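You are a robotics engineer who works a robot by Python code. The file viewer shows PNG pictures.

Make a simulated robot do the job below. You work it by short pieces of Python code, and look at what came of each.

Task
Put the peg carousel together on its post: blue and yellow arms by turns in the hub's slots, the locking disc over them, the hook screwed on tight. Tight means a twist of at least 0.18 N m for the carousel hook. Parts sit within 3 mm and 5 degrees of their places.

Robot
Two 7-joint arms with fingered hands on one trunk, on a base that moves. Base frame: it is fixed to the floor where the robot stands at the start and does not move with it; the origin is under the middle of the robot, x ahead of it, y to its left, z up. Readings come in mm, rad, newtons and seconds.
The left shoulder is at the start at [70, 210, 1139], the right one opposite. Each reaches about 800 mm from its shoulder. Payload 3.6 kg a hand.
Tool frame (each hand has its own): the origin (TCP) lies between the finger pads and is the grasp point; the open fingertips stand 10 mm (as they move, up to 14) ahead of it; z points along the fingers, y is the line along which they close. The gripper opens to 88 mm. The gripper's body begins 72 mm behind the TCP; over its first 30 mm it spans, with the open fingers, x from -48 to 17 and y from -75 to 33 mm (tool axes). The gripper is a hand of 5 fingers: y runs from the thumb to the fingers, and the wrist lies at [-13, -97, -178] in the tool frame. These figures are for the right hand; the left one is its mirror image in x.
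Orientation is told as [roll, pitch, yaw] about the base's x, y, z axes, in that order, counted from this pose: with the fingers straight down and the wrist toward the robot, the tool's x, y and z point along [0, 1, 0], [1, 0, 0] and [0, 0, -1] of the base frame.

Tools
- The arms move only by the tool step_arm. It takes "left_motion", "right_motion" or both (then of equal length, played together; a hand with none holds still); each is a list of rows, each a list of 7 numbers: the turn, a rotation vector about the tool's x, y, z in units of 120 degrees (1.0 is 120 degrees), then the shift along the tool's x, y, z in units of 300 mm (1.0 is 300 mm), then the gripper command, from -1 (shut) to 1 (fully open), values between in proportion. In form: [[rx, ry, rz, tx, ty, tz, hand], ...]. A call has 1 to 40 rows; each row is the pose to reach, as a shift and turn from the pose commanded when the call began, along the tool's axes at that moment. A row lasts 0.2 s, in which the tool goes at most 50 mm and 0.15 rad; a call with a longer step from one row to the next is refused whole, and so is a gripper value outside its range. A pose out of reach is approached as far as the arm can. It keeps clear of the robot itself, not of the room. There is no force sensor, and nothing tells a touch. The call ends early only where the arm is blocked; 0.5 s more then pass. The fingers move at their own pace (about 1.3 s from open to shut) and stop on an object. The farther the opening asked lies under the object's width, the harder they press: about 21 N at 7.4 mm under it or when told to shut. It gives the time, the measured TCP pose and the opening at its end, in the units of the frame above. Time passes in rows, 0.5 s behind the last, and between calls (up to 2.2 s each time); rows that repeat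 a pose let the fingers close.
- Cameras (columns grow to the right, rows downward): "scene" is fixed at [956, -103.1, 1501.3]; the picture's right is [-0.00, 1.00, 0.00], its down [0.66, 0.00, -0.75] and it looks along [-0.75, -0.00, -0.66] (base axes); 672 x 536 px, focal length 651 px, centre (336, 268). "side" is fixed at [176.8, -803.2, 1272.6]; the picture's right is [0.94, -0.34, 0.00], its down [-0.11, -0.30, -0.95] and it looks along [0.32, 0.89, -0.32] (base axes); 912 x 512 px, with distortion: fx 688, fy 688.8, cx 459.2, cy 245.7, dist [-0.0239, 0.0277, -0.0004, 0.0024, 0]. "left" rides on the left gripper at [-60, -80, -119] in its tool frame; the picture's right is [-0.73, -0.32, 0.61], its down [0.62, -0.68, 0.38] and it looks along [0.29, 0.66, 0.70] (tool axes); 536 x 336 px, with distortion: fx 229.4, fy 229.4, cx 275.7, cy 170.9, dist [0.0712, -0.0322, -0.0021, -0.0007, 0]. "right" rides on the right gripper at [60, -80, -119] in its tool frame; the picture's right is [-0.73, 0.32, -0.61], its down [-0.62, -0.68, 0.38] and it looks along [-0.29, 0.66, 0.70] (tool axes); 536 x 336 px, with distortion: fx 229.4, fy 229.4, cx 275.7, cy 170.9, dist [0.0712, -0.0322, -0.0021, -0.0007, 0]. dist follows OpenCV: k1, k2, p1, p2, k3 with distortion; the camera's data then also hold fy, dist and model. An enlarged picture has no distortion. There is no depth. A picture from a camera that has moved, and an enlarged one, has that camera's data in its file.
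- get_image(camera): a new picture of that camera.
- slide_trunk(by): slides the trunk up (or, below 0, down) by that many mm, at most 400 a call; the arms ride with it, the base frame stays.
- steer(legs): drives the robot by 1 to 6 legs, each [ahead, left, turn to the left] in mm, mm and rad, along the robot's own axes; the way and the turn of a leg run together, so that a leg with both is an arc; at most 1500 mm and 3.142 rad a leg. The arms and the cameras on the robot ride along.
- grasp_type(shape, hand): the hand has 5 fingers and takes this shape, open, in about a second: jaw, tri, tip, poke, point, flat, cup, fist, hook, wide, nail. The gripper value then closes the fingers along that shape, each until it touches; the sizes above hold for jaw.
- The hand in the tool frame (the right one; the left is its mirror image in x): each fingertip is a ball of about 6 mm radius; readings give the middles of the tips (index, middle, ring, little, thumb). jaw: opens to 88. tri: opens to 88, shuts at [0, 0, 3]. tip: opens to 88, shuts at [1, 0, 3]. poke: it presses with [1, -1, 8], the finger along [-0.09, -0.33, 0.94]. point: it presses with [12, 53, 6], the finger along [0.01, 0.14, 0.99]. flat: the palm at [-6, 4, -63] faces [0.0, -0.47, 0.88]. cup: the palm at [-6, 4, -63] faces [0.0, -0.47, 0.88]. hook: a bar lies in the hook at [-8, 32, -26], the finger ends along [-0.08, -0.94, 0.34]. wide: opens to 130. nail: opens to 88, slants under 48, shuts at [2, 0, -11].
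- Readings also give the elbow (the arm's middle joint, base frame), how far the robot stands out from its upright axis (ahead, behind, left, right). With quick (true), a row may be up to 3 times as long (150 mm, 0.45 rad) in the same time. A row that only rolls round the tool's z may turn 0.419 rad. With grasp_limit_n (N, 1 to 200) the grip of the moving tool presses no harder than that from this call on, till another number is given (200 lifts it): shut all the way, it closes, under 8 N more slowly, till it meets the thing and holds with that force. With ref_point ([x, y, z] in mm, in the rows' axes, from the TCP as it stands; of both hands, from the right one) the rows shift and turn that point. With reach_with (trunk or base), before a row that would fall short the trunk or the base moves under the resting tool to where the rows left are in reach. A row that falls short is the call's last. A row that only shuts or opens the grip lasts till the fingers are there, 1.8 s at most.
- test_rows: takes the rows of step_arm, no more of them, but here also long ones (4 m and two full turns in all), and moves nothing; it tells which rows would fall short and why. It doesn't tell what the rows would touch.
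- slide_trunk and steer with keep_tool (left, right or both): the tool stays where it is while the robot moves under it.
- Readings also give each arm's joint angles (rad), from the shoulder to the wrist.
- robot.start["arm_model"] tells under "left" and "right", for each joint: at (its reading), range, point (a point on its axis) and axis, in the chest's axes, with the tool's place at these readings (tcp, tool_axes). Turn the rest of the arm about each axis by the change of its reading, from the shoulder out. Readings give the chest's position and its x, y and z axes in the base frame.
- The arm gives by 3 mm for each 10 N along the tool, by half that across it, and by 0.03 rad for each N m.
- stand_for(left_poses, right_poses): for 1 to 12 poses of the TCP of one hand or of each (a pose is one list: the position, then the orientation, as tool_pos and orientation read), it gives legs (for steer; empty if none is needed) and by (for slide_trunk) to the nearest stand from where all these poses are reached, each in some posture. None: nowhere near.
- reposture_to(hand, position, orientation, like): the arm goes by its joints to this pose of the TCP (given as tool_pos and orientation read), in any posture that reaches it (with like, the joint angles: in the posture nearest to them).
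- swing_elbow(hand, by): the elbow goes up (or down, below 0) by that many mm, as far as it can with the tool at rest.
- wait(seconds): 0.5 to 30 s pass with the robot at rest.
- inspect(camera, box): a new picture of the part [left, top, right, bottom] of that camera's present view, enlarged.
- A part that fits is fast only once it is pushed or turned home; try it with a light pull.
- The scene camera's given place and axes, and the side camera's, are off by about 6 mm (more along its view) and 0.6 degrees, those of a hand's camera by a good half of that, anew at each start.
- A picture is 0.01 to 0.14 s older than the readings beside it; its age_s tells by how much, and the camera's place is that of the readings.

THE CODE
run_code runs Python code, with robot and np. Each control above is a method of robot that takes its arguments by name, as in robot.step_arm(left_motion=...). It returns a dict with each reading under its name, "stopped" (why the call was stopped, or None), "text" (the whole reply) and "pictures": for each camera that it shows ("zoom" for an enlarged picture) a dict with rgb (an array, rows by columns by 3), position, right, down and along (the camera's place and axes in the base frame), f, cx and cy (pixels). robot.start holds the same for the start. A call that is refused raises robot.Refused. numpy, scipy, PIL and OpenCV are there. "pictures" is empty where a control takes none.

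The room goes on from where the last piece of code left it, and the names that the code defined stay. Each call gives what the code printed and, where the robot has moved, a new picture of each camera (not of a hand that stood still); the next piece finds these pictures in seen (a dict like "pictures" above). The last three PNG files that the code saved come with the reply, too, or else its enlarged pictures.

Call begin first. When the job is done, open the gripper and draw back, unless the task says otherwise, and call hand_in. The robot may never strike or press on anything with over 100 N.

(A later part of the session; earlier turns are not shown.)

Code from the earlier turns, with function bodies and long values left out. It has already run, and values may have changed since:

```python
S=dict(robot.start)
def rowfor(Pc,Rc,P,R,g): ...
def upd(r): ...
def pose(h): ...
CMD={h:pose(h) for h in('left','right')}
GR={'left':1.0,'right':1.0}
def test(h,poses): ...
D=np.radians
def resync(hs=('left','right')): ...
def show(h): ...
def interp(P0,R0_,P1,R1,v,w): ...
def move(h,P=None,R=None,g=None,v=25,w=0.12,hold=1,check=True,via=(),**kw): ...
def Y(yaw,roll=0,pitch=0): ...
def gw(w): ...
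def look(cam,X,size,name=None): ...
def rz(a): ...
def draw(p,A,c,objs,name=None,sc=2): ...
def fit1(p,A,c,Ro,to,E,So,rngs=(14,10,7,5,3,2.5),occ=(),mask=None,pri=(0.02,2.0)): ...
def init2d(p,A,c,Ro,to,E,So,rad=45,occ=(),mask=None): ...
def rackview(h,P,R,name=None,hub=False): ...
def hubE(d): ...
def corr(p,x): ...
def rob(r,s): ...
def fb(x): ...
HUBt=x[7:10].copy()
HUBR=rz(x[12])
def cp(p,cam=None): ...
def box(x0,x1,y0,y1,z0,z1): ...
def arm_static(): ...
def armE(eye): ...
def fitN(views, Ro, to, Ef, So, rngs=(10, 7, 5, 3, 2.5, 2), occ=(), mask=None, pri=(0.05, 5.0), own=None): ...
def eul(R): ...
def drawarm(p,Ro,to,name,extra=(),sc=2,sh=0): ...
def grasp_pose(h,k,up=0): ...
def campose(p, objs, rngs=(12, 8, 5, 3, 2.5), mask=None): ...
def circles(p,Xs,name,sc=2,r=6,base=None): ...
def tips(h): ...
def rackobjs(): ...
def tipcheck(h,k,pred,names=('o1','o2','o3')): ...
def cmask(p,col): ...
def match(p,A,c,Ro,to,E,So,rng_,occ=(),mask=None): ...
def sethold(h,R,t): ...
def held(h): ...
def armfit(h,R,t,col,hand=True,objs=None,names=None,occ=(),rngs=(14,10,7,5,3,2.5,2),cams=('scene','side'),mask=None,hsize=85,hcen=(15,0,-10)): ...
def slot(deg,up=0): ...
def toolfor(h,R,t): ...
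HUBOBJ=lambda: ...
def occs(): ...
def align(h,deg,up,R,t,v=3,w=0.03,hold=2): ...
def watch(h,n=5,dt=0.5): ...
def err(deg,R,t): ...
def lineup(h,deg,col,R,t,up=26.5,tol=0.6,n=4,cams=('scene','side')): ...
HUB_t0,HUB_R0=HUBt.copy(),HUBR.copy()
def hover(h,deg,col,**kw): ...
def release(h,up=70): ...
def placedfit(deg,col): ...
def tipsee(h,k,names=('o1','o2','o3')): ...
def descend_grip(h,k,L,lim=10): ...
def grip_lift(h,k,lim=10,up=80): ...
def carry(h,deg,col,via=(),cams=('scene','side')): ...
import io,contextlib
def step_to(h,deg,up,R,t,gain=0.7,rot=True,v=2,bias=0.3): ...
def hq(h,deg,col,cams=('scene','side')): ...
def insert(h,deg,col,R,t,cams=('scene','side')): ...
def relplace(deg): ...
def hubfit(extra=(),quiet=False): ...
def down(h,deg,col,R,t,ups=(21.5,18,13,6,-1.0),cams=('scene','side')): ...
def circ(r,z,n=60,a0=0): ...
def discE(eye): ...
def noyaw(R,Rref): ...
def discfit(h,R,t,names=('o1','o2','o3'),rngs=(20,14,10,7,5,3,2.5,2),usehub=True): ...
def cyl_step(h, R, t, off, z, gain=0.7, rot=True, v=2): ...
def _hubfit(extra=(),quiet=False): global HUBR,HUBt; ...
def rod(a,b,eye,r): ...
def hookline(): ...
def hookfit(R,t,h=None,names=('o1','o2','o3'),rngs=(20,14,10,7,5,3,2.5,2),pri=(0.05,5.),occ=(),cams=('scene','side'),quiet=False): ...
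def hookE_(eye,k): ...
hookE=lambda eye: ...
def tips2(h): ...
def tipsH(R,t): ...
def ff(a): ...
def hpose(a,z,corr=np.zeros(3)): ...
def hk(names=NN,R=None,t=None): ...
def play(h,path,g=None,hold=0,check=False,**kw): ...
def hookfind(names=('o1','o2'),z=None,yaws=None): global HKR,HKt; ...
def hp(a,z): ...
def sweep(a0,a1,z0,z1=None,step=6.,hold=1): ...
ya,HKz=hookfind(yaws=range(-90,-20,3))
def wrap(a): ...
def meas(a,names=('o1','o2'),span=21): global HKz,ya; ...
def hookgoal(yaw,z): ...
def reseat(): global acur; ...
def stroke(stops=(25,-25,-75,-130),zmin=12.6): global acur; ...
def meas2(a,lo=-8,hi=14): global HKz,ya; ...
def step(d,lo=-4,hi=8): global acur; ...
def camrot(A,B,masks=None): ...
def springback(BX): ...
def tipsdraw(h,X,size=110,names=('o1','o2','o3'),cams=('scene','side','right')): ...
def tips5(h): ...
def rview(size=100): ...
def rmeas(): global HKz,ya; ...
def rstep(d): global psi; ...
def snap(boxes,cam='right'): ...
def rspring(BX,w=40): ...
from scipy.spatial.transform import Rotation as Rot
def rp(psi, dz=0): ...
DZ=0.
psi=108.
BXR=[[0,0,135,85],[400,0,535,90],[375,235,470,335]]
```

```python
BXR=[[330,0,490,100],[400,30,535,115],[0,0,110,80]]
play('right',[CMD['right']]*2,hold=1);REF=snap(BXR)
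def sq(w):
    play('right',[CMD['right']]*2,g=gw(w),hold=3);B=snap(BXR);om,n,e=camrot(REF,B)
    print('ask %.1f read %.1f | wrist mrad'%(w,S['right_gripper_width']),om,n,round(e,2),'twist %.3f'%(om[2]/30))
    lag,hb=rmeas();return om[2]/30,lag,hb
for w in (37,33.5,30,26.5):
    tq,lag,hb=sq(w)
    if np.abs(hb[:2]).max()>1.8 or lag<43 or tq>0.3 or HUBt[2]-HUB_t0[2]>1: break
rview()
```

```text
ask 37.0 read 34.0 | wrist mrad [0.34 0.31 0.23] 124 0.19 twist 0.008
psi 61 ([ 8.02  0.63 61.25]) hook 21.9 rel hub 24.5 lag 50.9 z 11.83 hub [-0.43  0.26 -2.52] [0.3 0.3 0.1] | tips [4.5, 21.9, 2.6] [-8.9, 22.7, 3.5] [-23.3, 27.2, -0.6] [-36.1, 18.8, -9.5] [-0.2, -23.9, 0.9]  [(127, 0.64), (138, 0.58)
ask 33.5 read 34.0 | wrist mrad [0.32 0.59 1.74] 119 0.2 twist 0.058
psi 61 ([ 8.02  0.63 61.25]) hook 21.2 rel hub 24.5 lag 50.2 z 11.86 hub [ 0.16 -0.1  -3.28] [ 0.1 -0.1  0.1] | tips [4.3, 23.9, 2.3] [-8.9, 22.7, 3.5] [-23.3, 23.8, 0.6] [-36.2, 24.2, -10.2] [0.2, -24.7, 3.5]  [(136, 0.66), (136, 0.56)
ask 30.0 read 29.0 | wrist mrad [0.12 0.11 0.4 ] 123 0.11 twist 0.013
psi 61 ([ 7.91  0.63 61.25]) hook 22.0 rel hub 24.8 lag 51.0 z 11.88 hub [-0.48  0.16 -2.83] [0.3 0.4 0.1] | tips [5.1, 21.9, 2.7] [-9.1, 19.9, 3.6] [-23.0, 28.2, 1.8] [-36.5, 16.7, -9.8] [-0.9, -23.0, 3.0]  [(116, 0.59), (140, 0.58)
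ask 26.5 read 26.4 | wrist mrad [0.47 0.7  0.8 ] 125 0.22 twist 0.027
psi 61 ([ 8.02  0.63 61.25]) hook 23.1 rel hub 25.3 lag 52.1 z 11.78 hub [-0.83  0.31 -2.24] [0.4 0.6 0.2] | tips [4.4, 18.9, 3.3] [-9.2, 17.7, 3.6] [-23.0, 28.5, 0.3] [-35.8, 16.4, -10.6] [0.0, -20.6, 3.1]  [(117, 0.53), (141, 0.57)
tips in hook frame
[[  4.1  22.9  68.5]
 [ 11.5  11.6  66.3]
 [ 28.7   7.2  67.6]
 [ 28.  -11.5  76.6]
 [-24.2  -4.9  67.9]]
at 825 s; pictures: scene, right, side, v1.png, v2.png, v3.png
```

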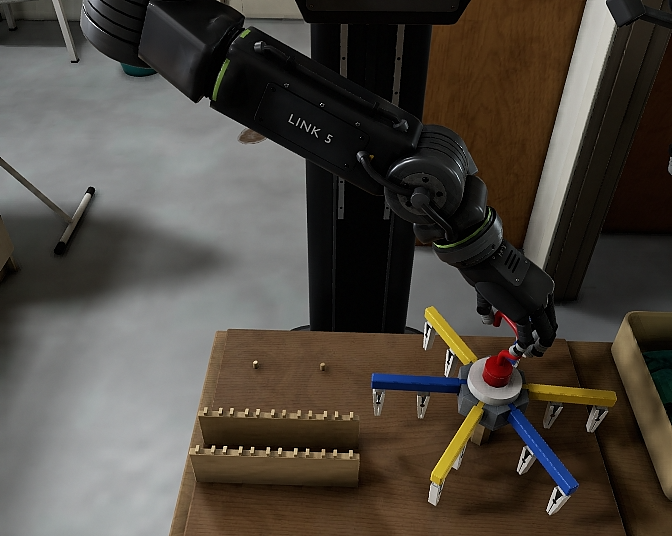

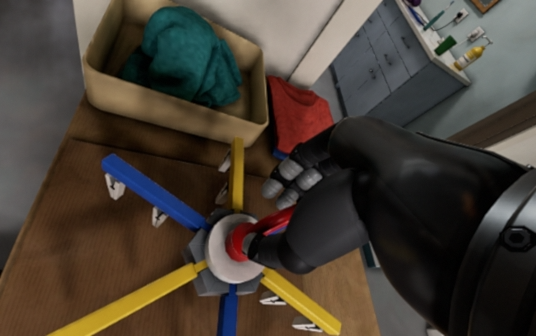

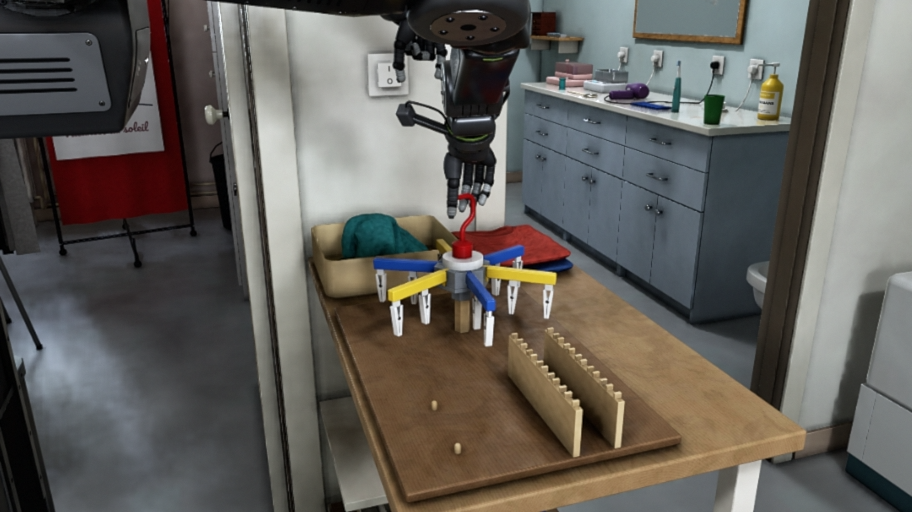

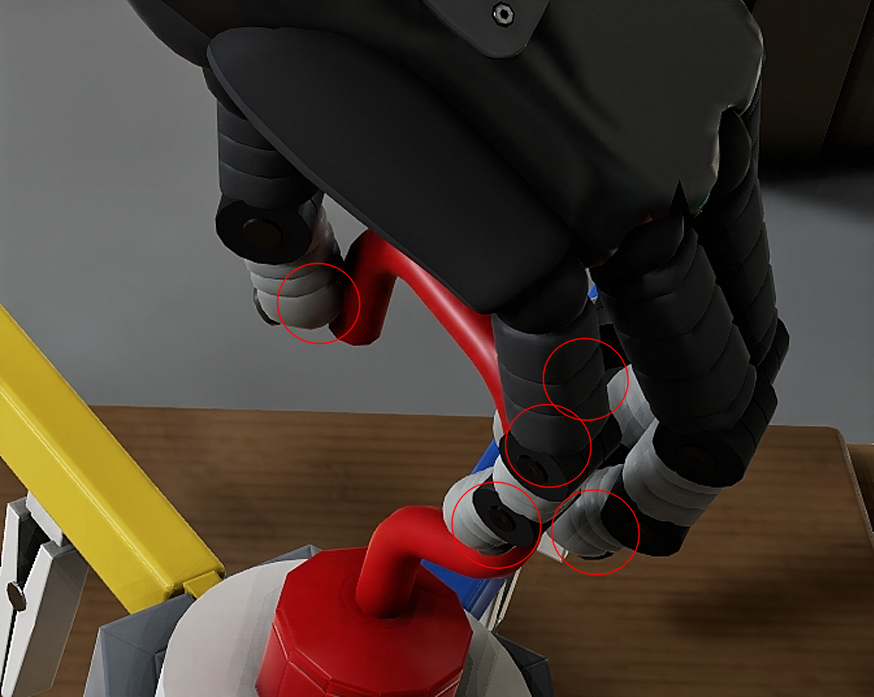

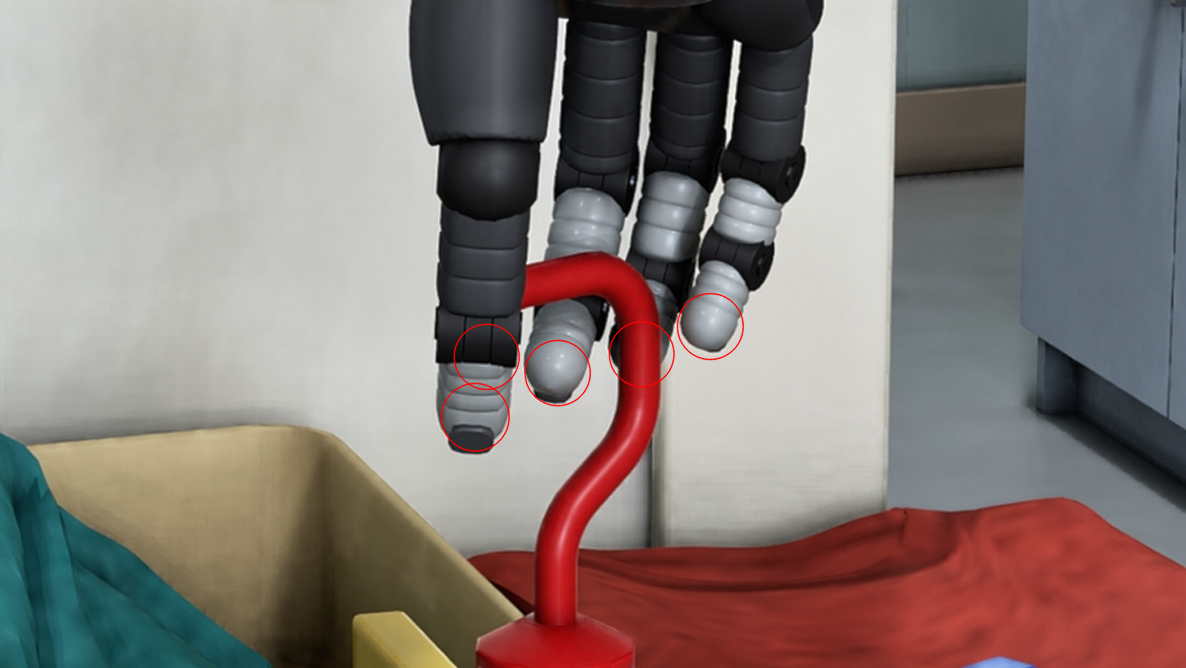

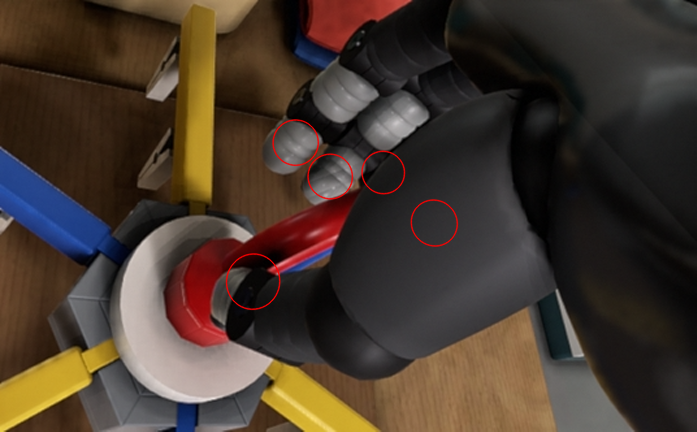

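```python
play('right',[CMD['right']]*2,g=gw(58),hold=5);rmeas()
move('right',*rp(psi,45),v=8,hold=0);move('right',*rp(psi,80),v=15,hold=0)
def Rt(psi,tilt): return Y(psi)@Rot.from_rotvec([-D(tilt),0,0]).as_matrix()
print(Rt(0,45).round(2))
move('right',[450,-20,1075],Rt(70,45),v=15,w=0.1,hold=0)
r=robot.grasp_type(shape='poke',hand='right');upd(r);print(r['text'][:600]);GR['right']=1.
r=robot.grasp_type(shape='poke',hand='left');upd(r);GR['left']=1.
print(S['right_fingertips'],S['left_fingertips'],S['right_gripper_width'],S['stands out']);show('right');show('left')
X=tips5('right')
for c_,n in(('scene','v1'),('side','v2')): circles(cp(look(c_,X[0]+[0,-20,10],170)),X,n,sc=1.3)
```

```text
psi 61 ([ 8.14  0.63 61.02]) hook 21.7 rel hub 24.3 lag 50.7 z 11.84 hub [ 0.   -0.03 -2.59] [0.1 0.1 0.1] | tips [4.9, 35.6, 3.0] [-9.0, 34.0, 3.8] [-22.9, 35.5, 0.5] [-34.8, 34.2, -9.2] [0.0, -35.6, 2.9]  [(156, 0.81), (137, 0.64)
[[ 0.    0.71  0.71]
 [ 1.    0.    0.  ]
 [ 0.    0.71 -0.71]]
clock: 834.7
left_tool_pos: [490.0, 216.5, 1175.6]
left_orientation: [-0.002, 0.002, 0.341]
left_gripper_width: 54.6
left_shape: tip
left_fingertips: [[-0.2, 33.7, 3.0], [6.8, -4.8, -39.7], [20.4, -5.7, -46.6], [31.3, -7.5, -52.4], [0.4, -34.8, 2.7]]
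left_joint angles: [2.217, 1.061, -2.231, 2.196, 1.101, -1.25, 1.539]
left_elbow: [217.8, 420.9, 1418.3]
right_tool_pos: [446.6, -19.7, 1074.4]
right_orientation: [0.001, -0.777, 1.223]
right_gripper_width: 0.0
right_shape: poke
right_fingertips: [[0.8, 3.4, 4.4], [-8.0, -3.2, -38.3], [-20.9, -6.1, -43.6], [-33.0, -7.2, -46.2], [11.2, 1.3, -31.6]]
[[2.3, -0.1, 3.2], [-7.8, -3.3, -38.6], [-21.5, -5.6, -46.1], [-32.6, -6.5, -52.8], [4.8, -1.2, -33.8]] [[-2.4, 4.4, 4.5], [6.3, -2.6, -37.7], [21.7, -4.1, -42.3], [31.8, -7.0, -46.0], [-8.8, 1.2, -32.1]] 0.0 [528.0, 267.0, 541.0, 478.0]
right pos [ 446.6  -19.7 1074.4] rpy [  0.06 -44.52  70.07] w 0.0 q [ 0.99  0.82 -1.53  1.98  0.54  0.05  0.5 ] elb [260.7, -460.1, 1204.1] | cmd [ 450.  -20. 1075.] [  0. -45.  70.]
left pos [ 489.9  216.5 1175.6] rpy [-0.11  0.11 19.54] w 0.0 q [ 2.22  1.06 -2.23  2.2   1.1  -1.25  1.54] elb [217.8, 420.9, 1418.3] | cmd [ 490.  215. 1175.] [ 0.  0. 20.]
at 836 s; pictures: scene, right, left, side, o2.png, v1.png, v2.png
```

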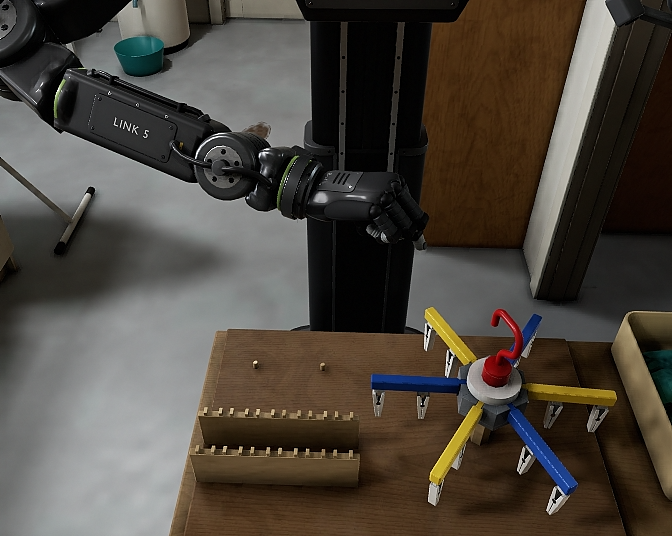

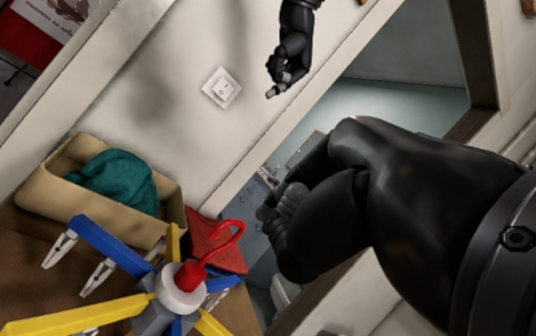

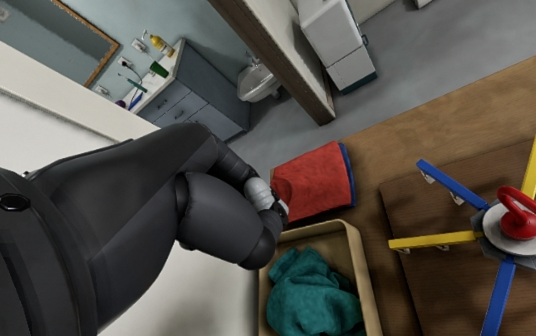

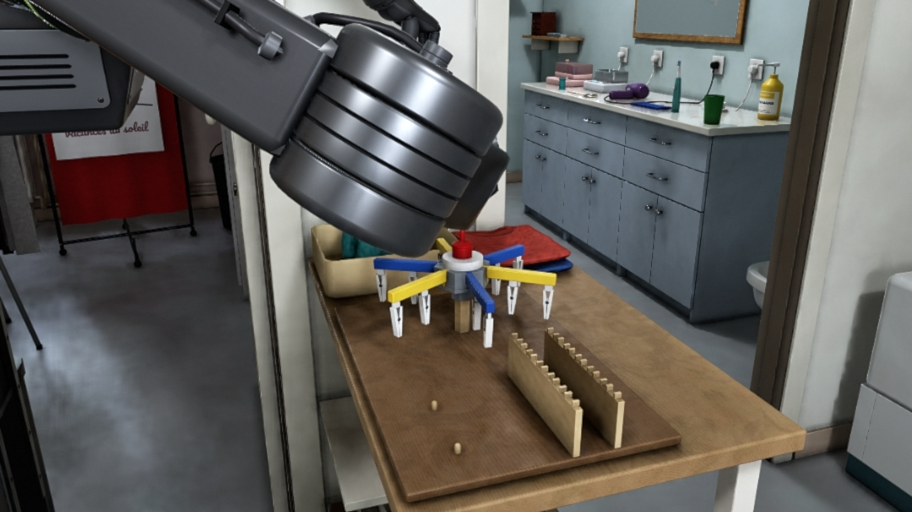

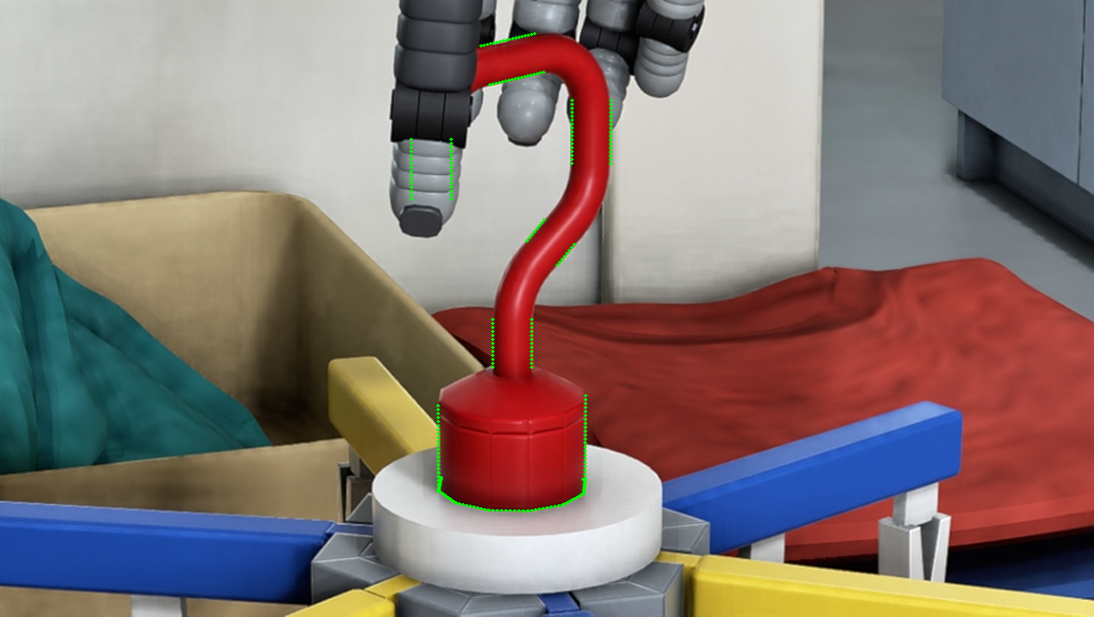

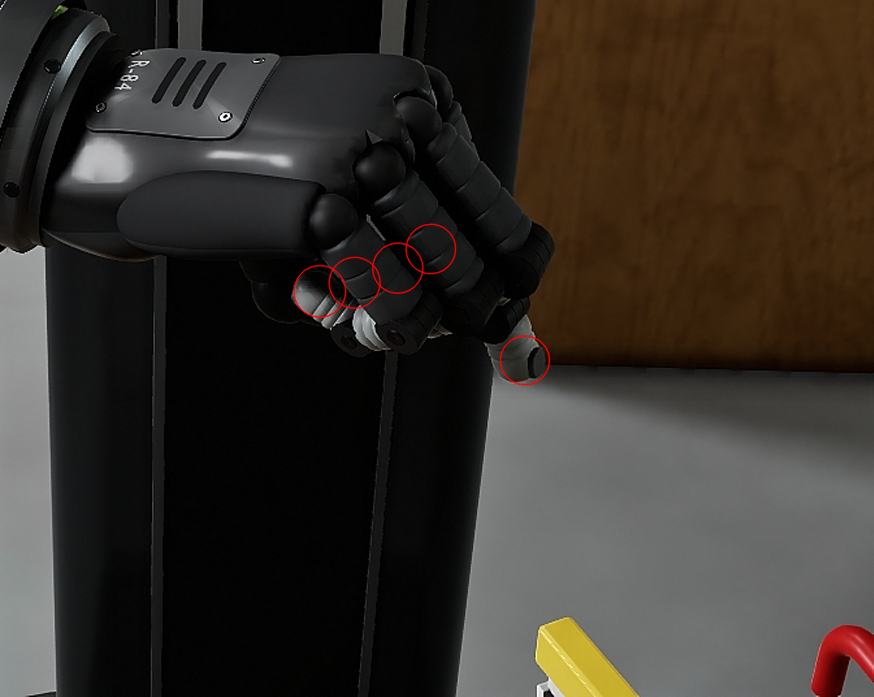

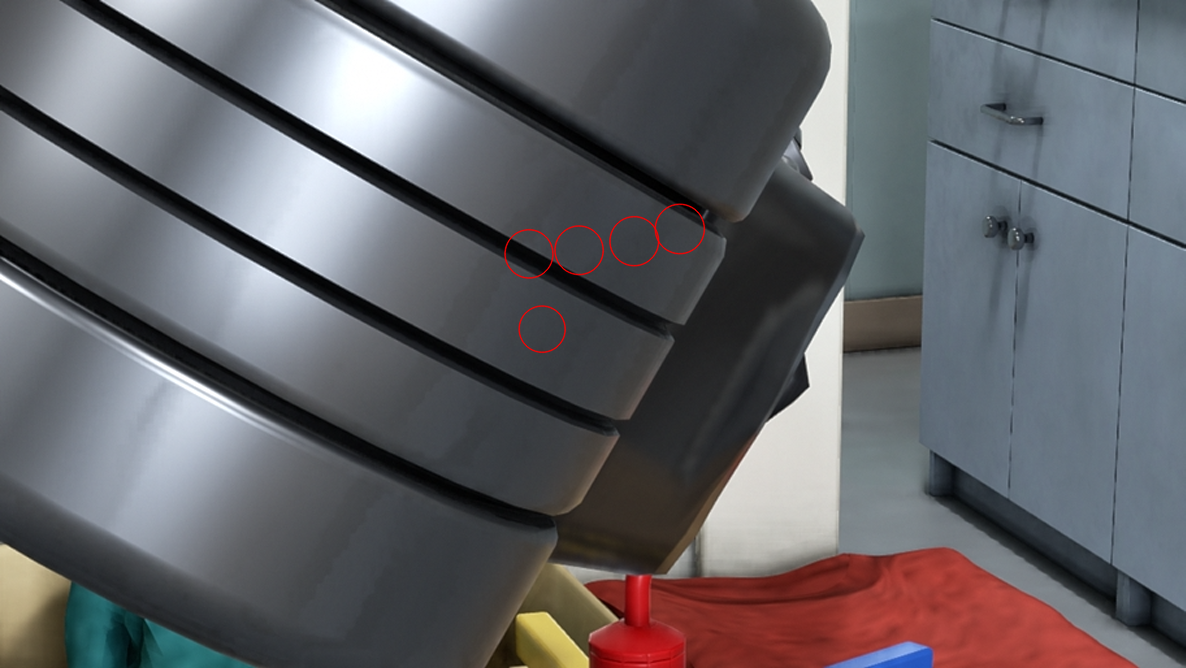

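```python
TP={'right':np.array([2.3,-0.1,3.2]),'left':np.array([-2.3,-0.1,3.2])}
FFH={'right':np.array([3.4,0.5,1.0]),'left':np.array([0.,-1.,0.])}
AXC=HKt.copy();print(AXC)
def pk(h,al,back=0.,dz=0.):
    s=-1 if h=='right' else 1
    R=Rt(al+69,45) if h=='right' else Rt(al-83,42)
    X=AXC+rz(D(al))@np.array([s*21.,s*(9.6+back),70.+dz])
    return X+FFH[h]-R@TP[h],R
for h in('right','left'):
    print(h,test(h,[pk(h,21,30,60),pk(h,21,10,0),pk(h,0),pk(h,-25),pk(h,-25,30,30)]))
```

```text
[504.03  71.24 933.1 ]
right every row is in reach
right fingertips at the last pose, as now bent (base frame): [[468.0, 44.0, 1032.0], [452.0, 15.0, 1060.0], [456.0, 0.0, 1063.0], [460.0, -11.0, 1067.0], [446.0, 27.0, 1057.0]]
left left hand would fall short: row 4, 5 (row 4: joint 6 at its end (1 is at the shoulder); short by 4.0 mm and 0.122 rad; no clear posture reaches the last pose from here; it does with the base 100.0 mm ahead and 0.0 to the left; it does with the tool turned by [0.14, -0.192, 0.122] rad about the base axes; with reach_with the robot looks for a place from which the rows are in reach)
left fingertips at the last pose, as now bent (base frame): [[539.0, 94.0, 1036.0], [558.0, 123.0, 1062.0], [573.0, 123.0, 1065.0], [585.0, 123.0, 1066.0], [541.0, 122.0, 1061.0]]
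at 836 s; pictures: scene, side
```

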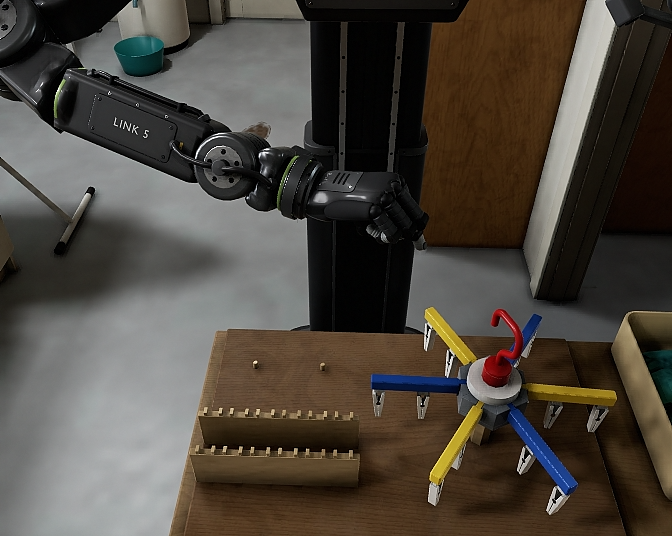

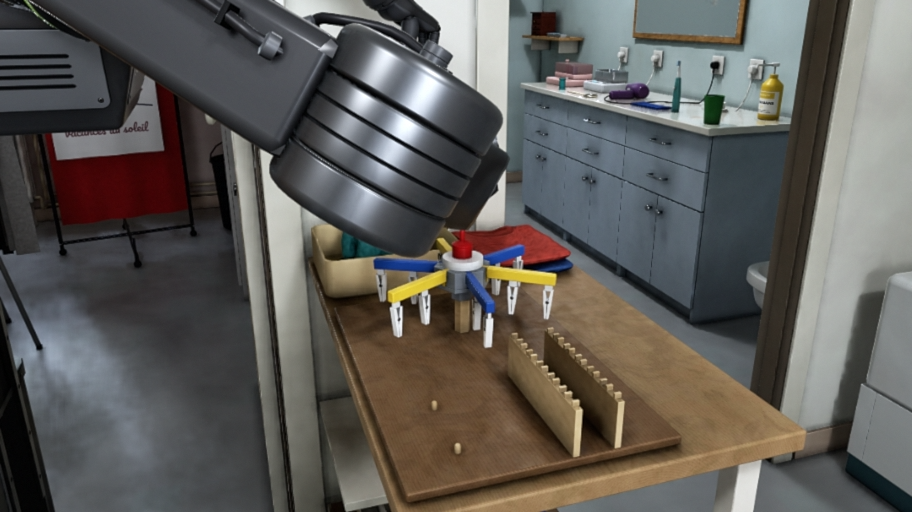

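```python
def pk(h,al,back=0.,dz=0.):
    s=-1 if h=='right' else 1
    R=Rt(88+0.6*(al-21),45) if h=='right' else Rt(-62+0.5*(al-21),42)
    X=AXC+rz(D(al))@np.array([s*21.,s*(9.6+back),70.+dz])
    return X+FFH[h]-R@TP[h],R
for h in('right','left'):
    print(h,test(h,[pk(h,21,30,60),pk(h,21,10,0),pk(h,0),pk(h,-25),pk(h,-25,30,30)])[:200])
def lw():
    d=S['stands out'][2]+S['robot x, y, heading'][1];print('left reach y',round(d),'elbow',S['left_elbow']);return d
move('left',[510,130,1130],Rt(10,0),v=15,w=0.08,hold=0);lw()
P1,R1=pk('left',21,15,45)
path=interp(*CMD['left'],P1,R1,10,0.06);print(len(path))
for i in range(0,len(path),3):
    r=play('left',path[i:i+3],hold=0,check=True)
    if r is None or lw()>512: break
show('left')
```

```text
right every row is in reach
right fingertips at the last pose, as now bent (base frame): [[468.0, 44.0, 1032.0], [461.0, 11.0, 1060.0], [469.0, -1.0, 1063.0], [476.0, -11.0, 1067.0], [452.0, 21.0, 1057.0]]
left every row is in reach
left fingertips at the last pose, as now bent (base frame): [[541.0, 94.0, 1036.0], [547.0, 128.0, 1062.0], [561.0, 134.0, 1065.0], [571.0, 139.0, 1066.0], [532.0, 120.0, 1061.0]
left reach y 440 elbow [282.6, 365.8, 1421.5]
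24
left reach y 462 elbow [269.9, 389.7, 1388.4]
left reach y 479 elbow [253.9, 406.1, 1371.7]
left reach y 492 elbow [240.6, 419.9, 1352.5]
left reach y 502 elbow [229.2, 432.5, 1334.2]
left reach y 507 elbow [214.7, 434.8, 1312.6]
left reach y 506 elbow [206.8, 437.2, 1277.9]
left reach y 501 elbow [195.6, 433.0, 1238.1]
left reach y 492 elbow [197.7, 421.3, 1215.6]
left pos [ 516.8  106.6 1051.3] rpy [  0.46 -41.77 -62.34] w 0.0 q [ 0.8   1.08 -1.22  1.72 -0.26  0.44  1.31] elb [197.7, 421.3, 1215.6] | cmd [ 515.88  103.64 1050.55] [  0. -42. -62.]
at 848 s; pictures: scene, left, side
```

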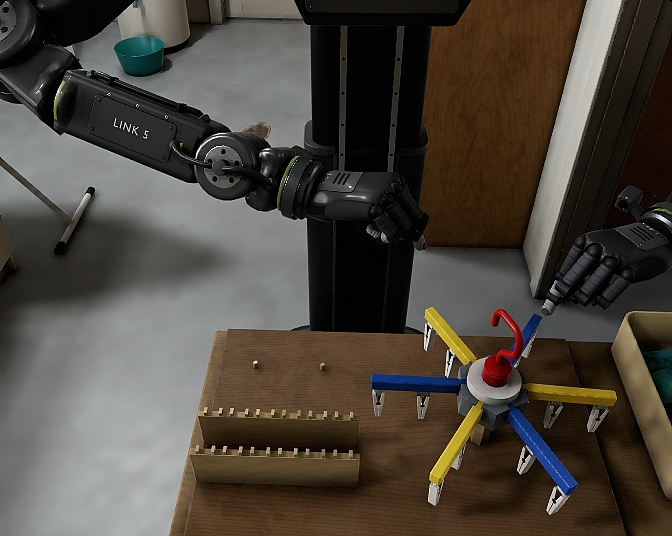

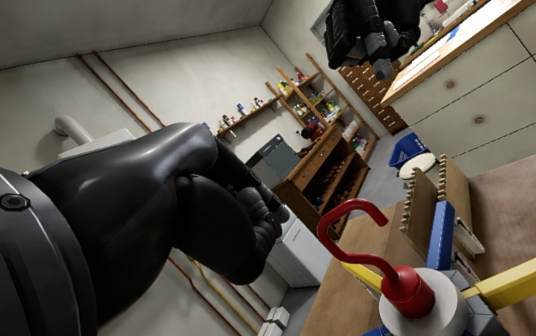

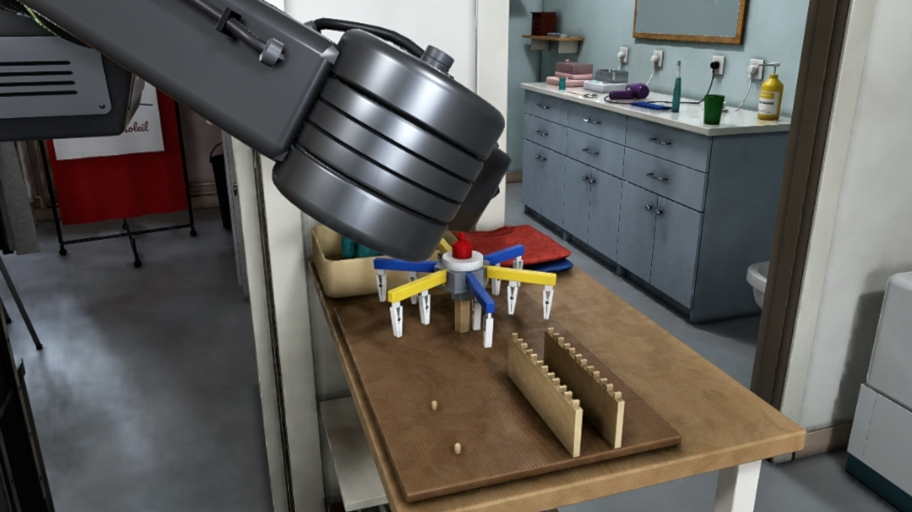

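```python
move('left',*pk('left',21,15,0),v=10,hold=0);lw()
move('left',*pk('left',21,7,0),v=4,hold=1);lw()
move('right',*pk('right',21,25,30),v=15,w=0.08,hold=0)
move('right',*pk('right',21,15,0),v=10,hold=0)
move('right',*pk('right',21,7,0),v=4,hold=1);lw();show('left');show('right')
def ptip(h):
    P,R=pose(h);return P+R@np.array(S[h+'_fingertips'][0])
def pview(cams=('scene','left','right')):
    X=[ptip('right'),ptip('left')]
    for c_,n in zip(cams,('v1','v2','v3')):
        p=look(c_,AXC+[0,0,72],110)
        if c_ in('scene','side'): p=cp(p)
        circles(p,X,n,sc=1.3)
    for h,x in zip(('right','left'),X): print(h,'tip in hook frame',(rz(D(ya)).T@(x-AXC)).round(1),'meas-cmd',np.array(S[h+'_tool_pos'])-CMD[h][0],S[h+'_fingertips'][0])
pview()
```

```text
left reach y 481 elbow [196.4, 407.0, 1185.5]
left reach y 477 elbow [200.5, 406.9, 1185.8]
left reach y 478 elbow [200.4, 407.9, 1183.3]
left pos [ 518.    95.9 1005.5] rpy [  0.46 -41.83 -62.28] w 0.0 q [ 0.71  0.99 -1.19  1.62 -0.24  0.47  1.2 ] elb [200.4, 407.9, 1183.3] | cmd [ 518.75   96.17 1005.55] [  0. -42. -62.]
right pos [ 492.9   47.1 1004.4] rpy [  0.57 -44.75  87.83] w 0.0 q [ 1.26  0.38 -1.96  1.31  0.44  0.62  0.78] elb [348.2, -346.2, 1222.5] | cmd [ 495.99   46.45 1006.44] [  0. -45.  88.]
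right tip in hook frame [-20.5 -15.4  69. ] meas-cmd [-3.09  0.65 -2.04] [2.3, -0.1, 3.2]
left tip in hook frame [20.1 13.9 70.5] meas-cmd [-0.75 -0.27 -0.05] [-2.4, 1.4, 3.8]
at 854 s; pictures: scene, right, left, side, v1.png, v2.png, v3.png
```

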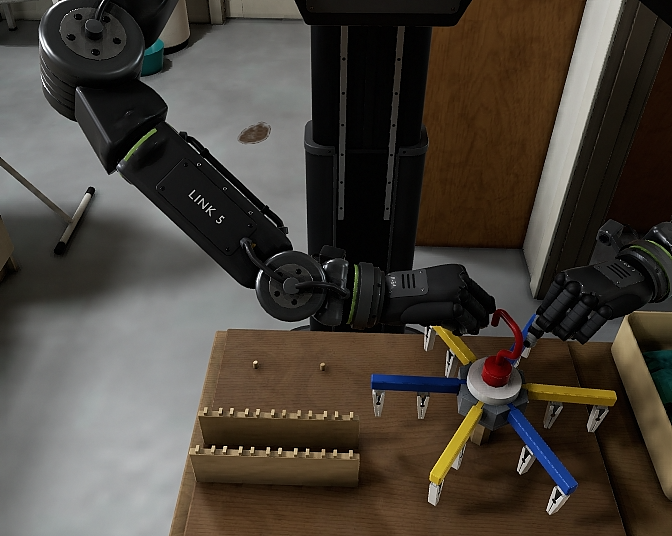

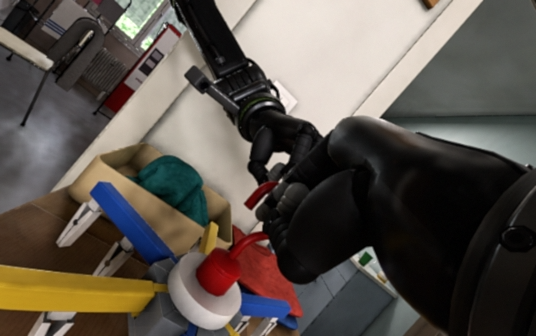

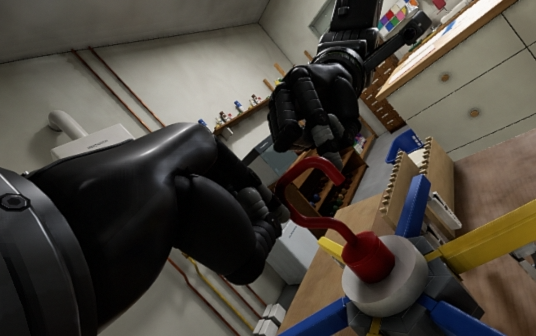

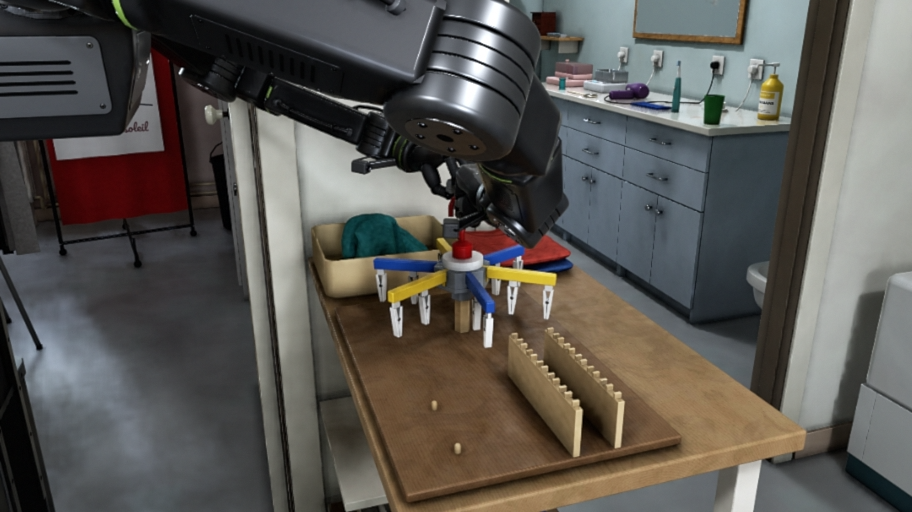

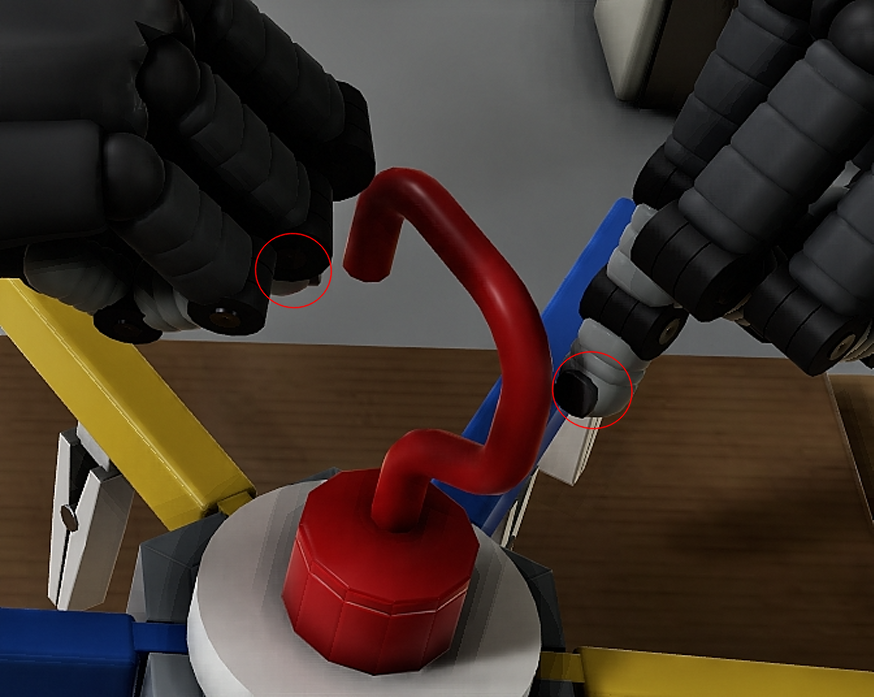

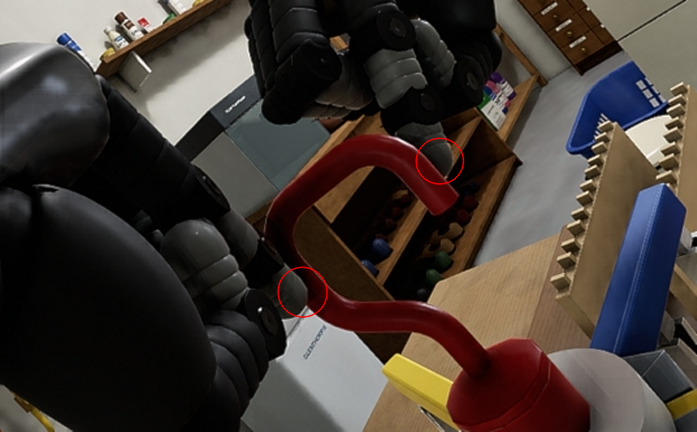

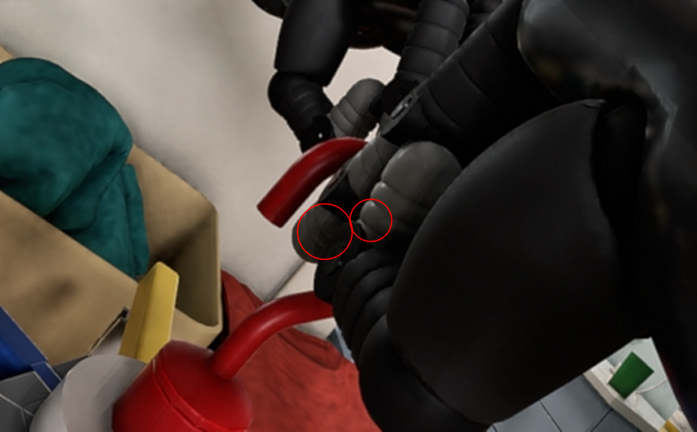

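```python
FFH['right']=np.array([3.2,0.3,4.0]);FFH['left']=np.array([0.8,0.8,1.5])
def dual(poses,hold=2):
    rows={}
    for h in('left','right'):
        Pc,Rc=CMD[h];ps=[p[h] for p in poses];ps=ps+[ps[-1]]*hold
        rows[h+'_motion']=[[float(x) for x in rowfor(Pc,Rc,P,R,GR[h])] for P,R in ps]
    t=robot.test_rows(**rows)['text']
    if 'would fall short' in t: print('NOT MOVED',t);return None
    r=upd(robot.step_arm(**rows))
    for h in('left','right'): CMD[h]=(np.array(poses[-1][h][0],float),poses[-1][h][1])
    if r['stopped'] or 'short' in r['text']: print('STOPPED',r['stopped'],r['text'][:600]);resync();return None
    return r
def both(al,back=0.,dz=0.): return {h:pk(h,al,back,dz) for h in('left','right')}
AL=21.
def pmeas():
    global ya,HKz
    hubfit(quiet=True);b=io.StringIO()
    with contextlib.redirect_stdout(b): y2,z=hookfind(yaws=np.arange(ya-8,ya+3,2))
    ya,HKz=y2,z;hb=eul(HUBR@HUB_R0.T)
    print('al %.1f hook %.1f rel hub %.1f lag %.1f z %.2f hub'%(AL,ya,ya-hb[2],ya-AL,HKz),hb,(HUBt-HUB_t0).round(1),b.getvalue().split(']')[-2][-28:])
    for h in('right','left'): print('     ',h,'tip',(rz(D(ya)).T@(ptip(h)-AXC)).round(1),'meas-cmd',(np.array(S[h+'_tool_pos'])-CMD[h][0]).round(1),S[h+'_fingertips'][0])
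    return ya-AL,hb
def pstep(d):
    global AL
    n=int(np.ceil(abs(d)/1.5));r=dual([both(AL+d*k/n) for k in range(1,n+1)]);assert r is not None;AL+=d
    return pmeas()
dual([both(21,b) for b in(7,5,3.5,2)]);pmeas()
dual([both(21,b) for b in(1,0)]);pmeas()
for k in range(2):
    lag,hb=pstep(-4)
    if np.abs(hb[:2]).max()>1.5: break
pview()
```

```text
al 21.0 hook 21.7 rel hub 24.4 lag 0.7 z 11.84 hub [ 0.11  0.05 -2.62] [ 0.2 -0.   0.1]  [(165, 0.85), (91, 0.44)
      right tip [-21.8 -11.5  71.8] meas-cmd [-3.7 -0.7 -2.2] [2.3, -0.1, 3.2]
      left tip [22.5 12.3 71.9] meas-cmd [-0.5  2.  -0.1] [-2.4, 1.4, 3.8]
al 21.0 hook 21.1 rel hub 24.4 lag 0.1 z 11.84 hub [ 0.2   0.04 -3.3 ] [ 0.1 -0.1  0.1]  [(166, 0.84), (88, 0.44)
      right tip [-20.4 -10.6  74.5] meas-cmd [-2.5  0.2 -1. ] [2.0, 0.1, 1.3]
      left tip [24.3 10.6 70.8] meas-cmd [ 1.8  0.8 -0.3] [-2.0, -0.7, 3.1]
al 17.0 hook 20.9 rel hub 24.3 lag 3.9 z 11.84 hub [ 0.24  0.11 -3.42] [ 0.1 -0.1  0.1]  [(159, 0.78), (86, 0.42)
      right tip [-22.3 -10.7  75.3] meas-cmd [-3.2 -1.7 -0.1] [2.0, 0.1, 1.3]
      left tip [24.  11.4 70.8] meas-cmd [ 0.2  2.5 -0.3] [-2.0, -0.7, 3.1]
al 13.0 hook 20.5 rel hub 24.0 lag 7.5 z 11.87 hub [ 0.16  0.19 -3.59] [ 0.3 -0.1  0.1]  [(157, 0.78), (77, 0.37)
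      right tip [-23.9  -8.   70.8] meas-cmd [-4.9  0.1 -2.4] [1.7, -2.1, 2.3]
      left tip [24.3  9.8 71.7] meas-cmd [0.2 2.2 0.6] [-2.0, -0.7, 3.1]
right tip in hook frame [-23.9  -8.   70.8] meas-cmd [-4.85  0.09 -2.44] [1.7, -2.1, 2.3]
left tip in hook frame [24.3  9.8 71.7] meas-cmd [0.21 2.16 0.55] [-2.0, -0.7, 3.1]
at 859 s; pictures: scene, right, left, side, v1.png, v2.png, v3.png
```

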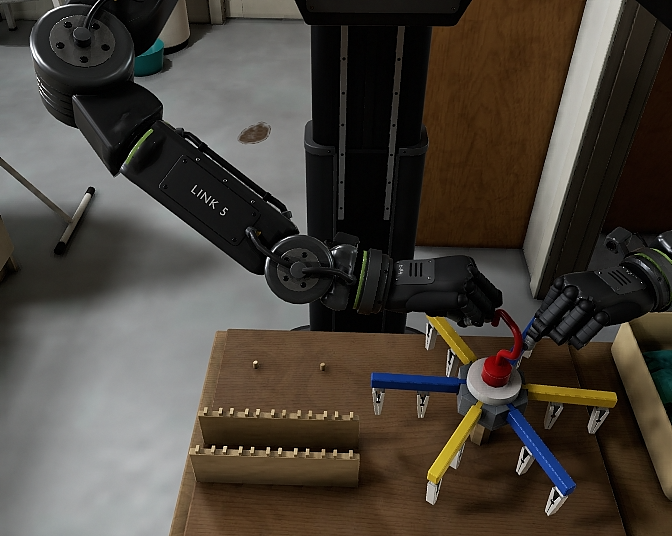

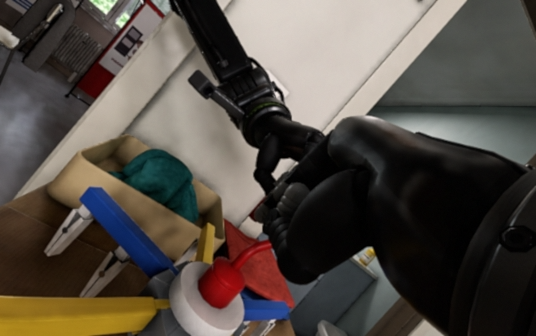

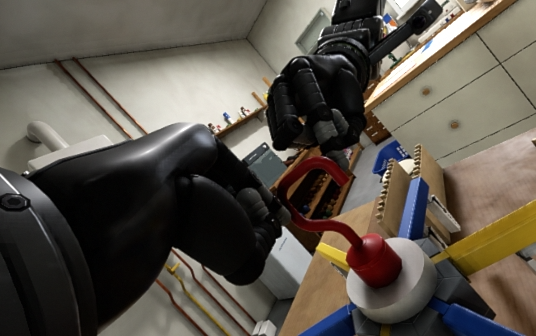

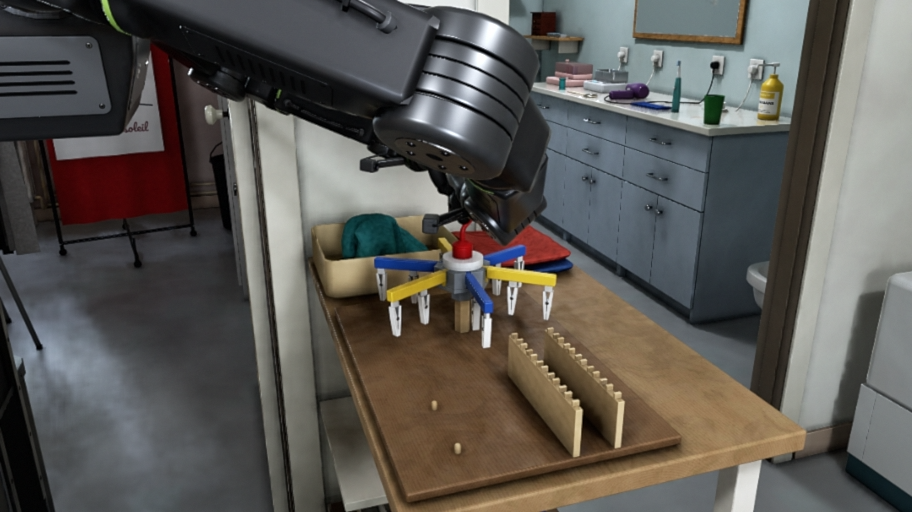

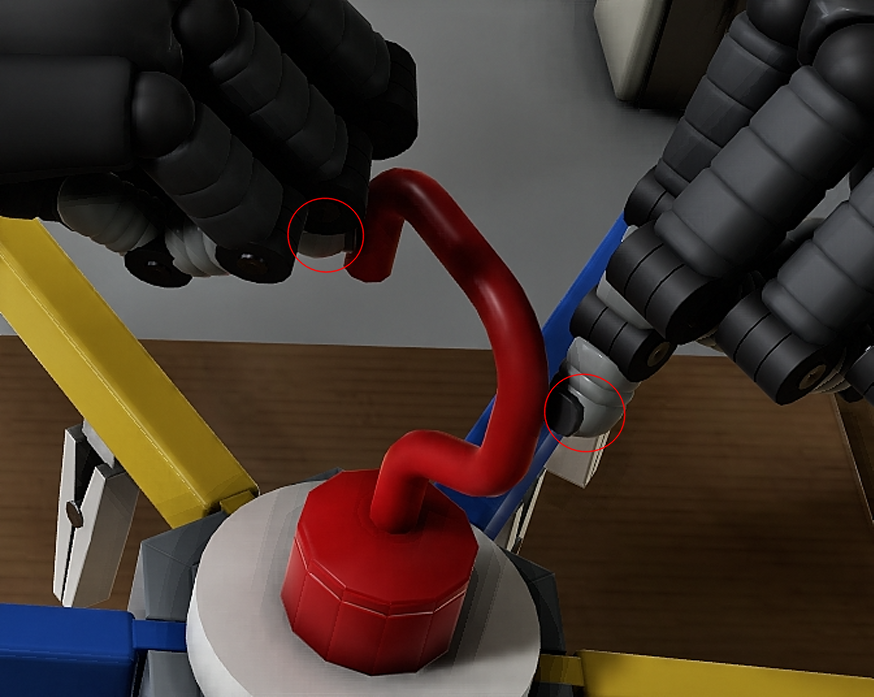

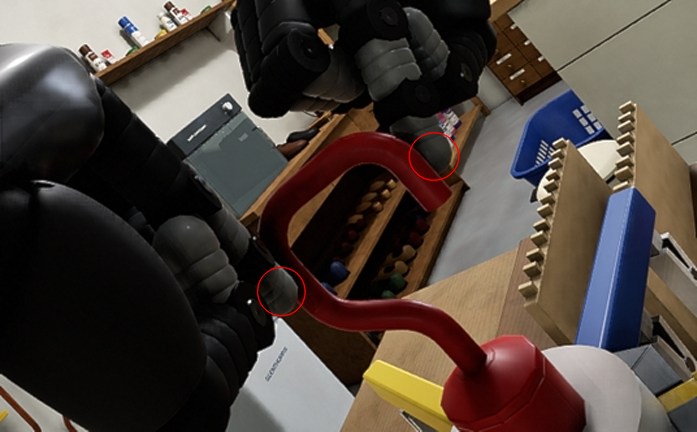

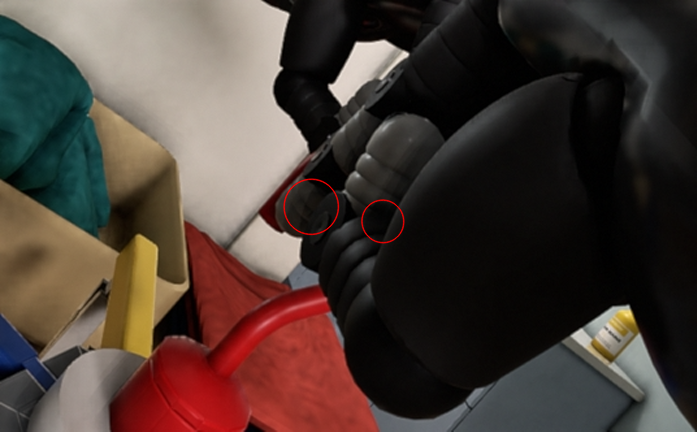

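```python
dual([both(a) for a in(15,17,19,21,22.5)],hold=0);AL=22.5
RAD={'left':17.8,'right':19.2}
def pk(h,al,back=0.,dz=0.):
    s=-1 if h=='right' else 1
    R=Rt(88+0.6*(al-21),45) if h=='right' else Rt(-62+0.5*(al-21),42)
    X=AXC+rz(D(al))@np.array([s*RAD[h],s*(9.6+back),70.+dz])
    return X+FFH[h]-R@TP[h],R
dual([both(22.5,1.0),both(22.5,0)],hold=1);pmeas()
pstep(-7.5)
for k in range(4):
    lag,hb=pstep(-3.5)
    if np.abs(hb[:2]).max()>1.5 or lag>20: break
pview()
```

```text
al 22.5 hook 21.5 rel hub 24.2 lag -1.0 z 11.82 hub [ 0.54 -0.29 -2.69] [-0.2 -0.3  0.1]  [(164, 0.79), (95, 0.48)
      right tip [-15.7  -7.4  74.5] meas-cmd [-2.9 -1.1 -2.3] [0.5, 5.0, 4.3]
      left tip [20.7 11.8 73.4] meas-cmd [1.3 1.9 0.5] [-2.1, 0.8, 2.0]
al 15.0 hook 21.1 rel hub 24.1 lag 6.1 z 11.87 hub [ 0.34 -0.09 -3.04] [-0.1 -0.1  0.1]  [(162, 0.79), (84, 0.41)
      right tip [-19.3 -10.3  73.4] meas-cmd [-2.1 -1.4 -1.1] [1.5, -0.5, 2.0]
      left tip [21.  11.  71.5] meas-cmd [1.  1.  0.6] [-2.2, -2.1, 2.1]
al 11.5 hook 20.6 rel hub 24.0 lag 9.1 z 11.83 hub [ 0.07  0.08 -3.38] [ 0.2 -0.   0.1]  [(155, 0.76), (85, 0.42)
      right tip [-24.1 -10.7  70.7] meas-cmd [-5.1 -1.4 -2.6] [1.7, -3.4, 0.8]
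      left tip [21.1  9.8 72.5] meas-cmd [0.1 1.1 1.3] [-1.8, -1.5, 2.3]
al 8.0 hook 21.5 rel hub 24.1 lag 13.5 z 11.82 hub [-0.19  0.72 -2.57] [0.7 0.1 0.2]  [(151, 0.78), (84, 0.4)
      right tip [-22.4  -9.2  71.3] meas-cmd [-3.1 -2.2 -2. ] [1.7, -2.4, 1.8]
      left tip [22.  10.1 72.1] meas-cmd [0.5 1.3 1. ] [-1.8, -2.9, 1.2]
al 4.5 hook 21.1 rel hub 23.6 lag 16.6 z 11.86 hub [-0.06  0.88 -2.59] [0.8 0.  0.2]  [(158, 0.82), (79, 0.38)
      right tip [-23.7  -9.2  71. ] meas-cmd [-3.6 -3.5 -2.3] [1.7, -2.4, 1.8]
      left tip [21.3  8.7 72.1] meas-cmd [0.1 2.6 1. ] [-2.9, -1.6, 2.3]
al 1.0 hook 19.0 rel hub 21.4 lag 18.0 z 11.87 hub [ 0.05  0.99 -2.44] [ 0.9 -0.1  0.2]  [(150, 0.78), (68, 0.33)
      right tip [-22.3  -8.2  72.6] meas-cmd [-3.2 -4.2 -1.6] [1.4, -0.6, 2.4]
      left tip [22.5  9.7 72.5] meas-cmd [-0.   4.6  1.2] [-2.2, -1.1, 2.5]
right tip in hook frame [-22.3  -8.2  72.6] meas-cmd [-3.2  -4.22 -1.64] [1.4, -0.6, 2.4]
left tip in hook frame [22.5  9.7 72.5] meas-cmd [-0.01  4.57  1.15] [-2.2, -1.1, 2.5]
at 871 s; pictures: scene, right, left, side, v1.png, v2.png, v3.png
```

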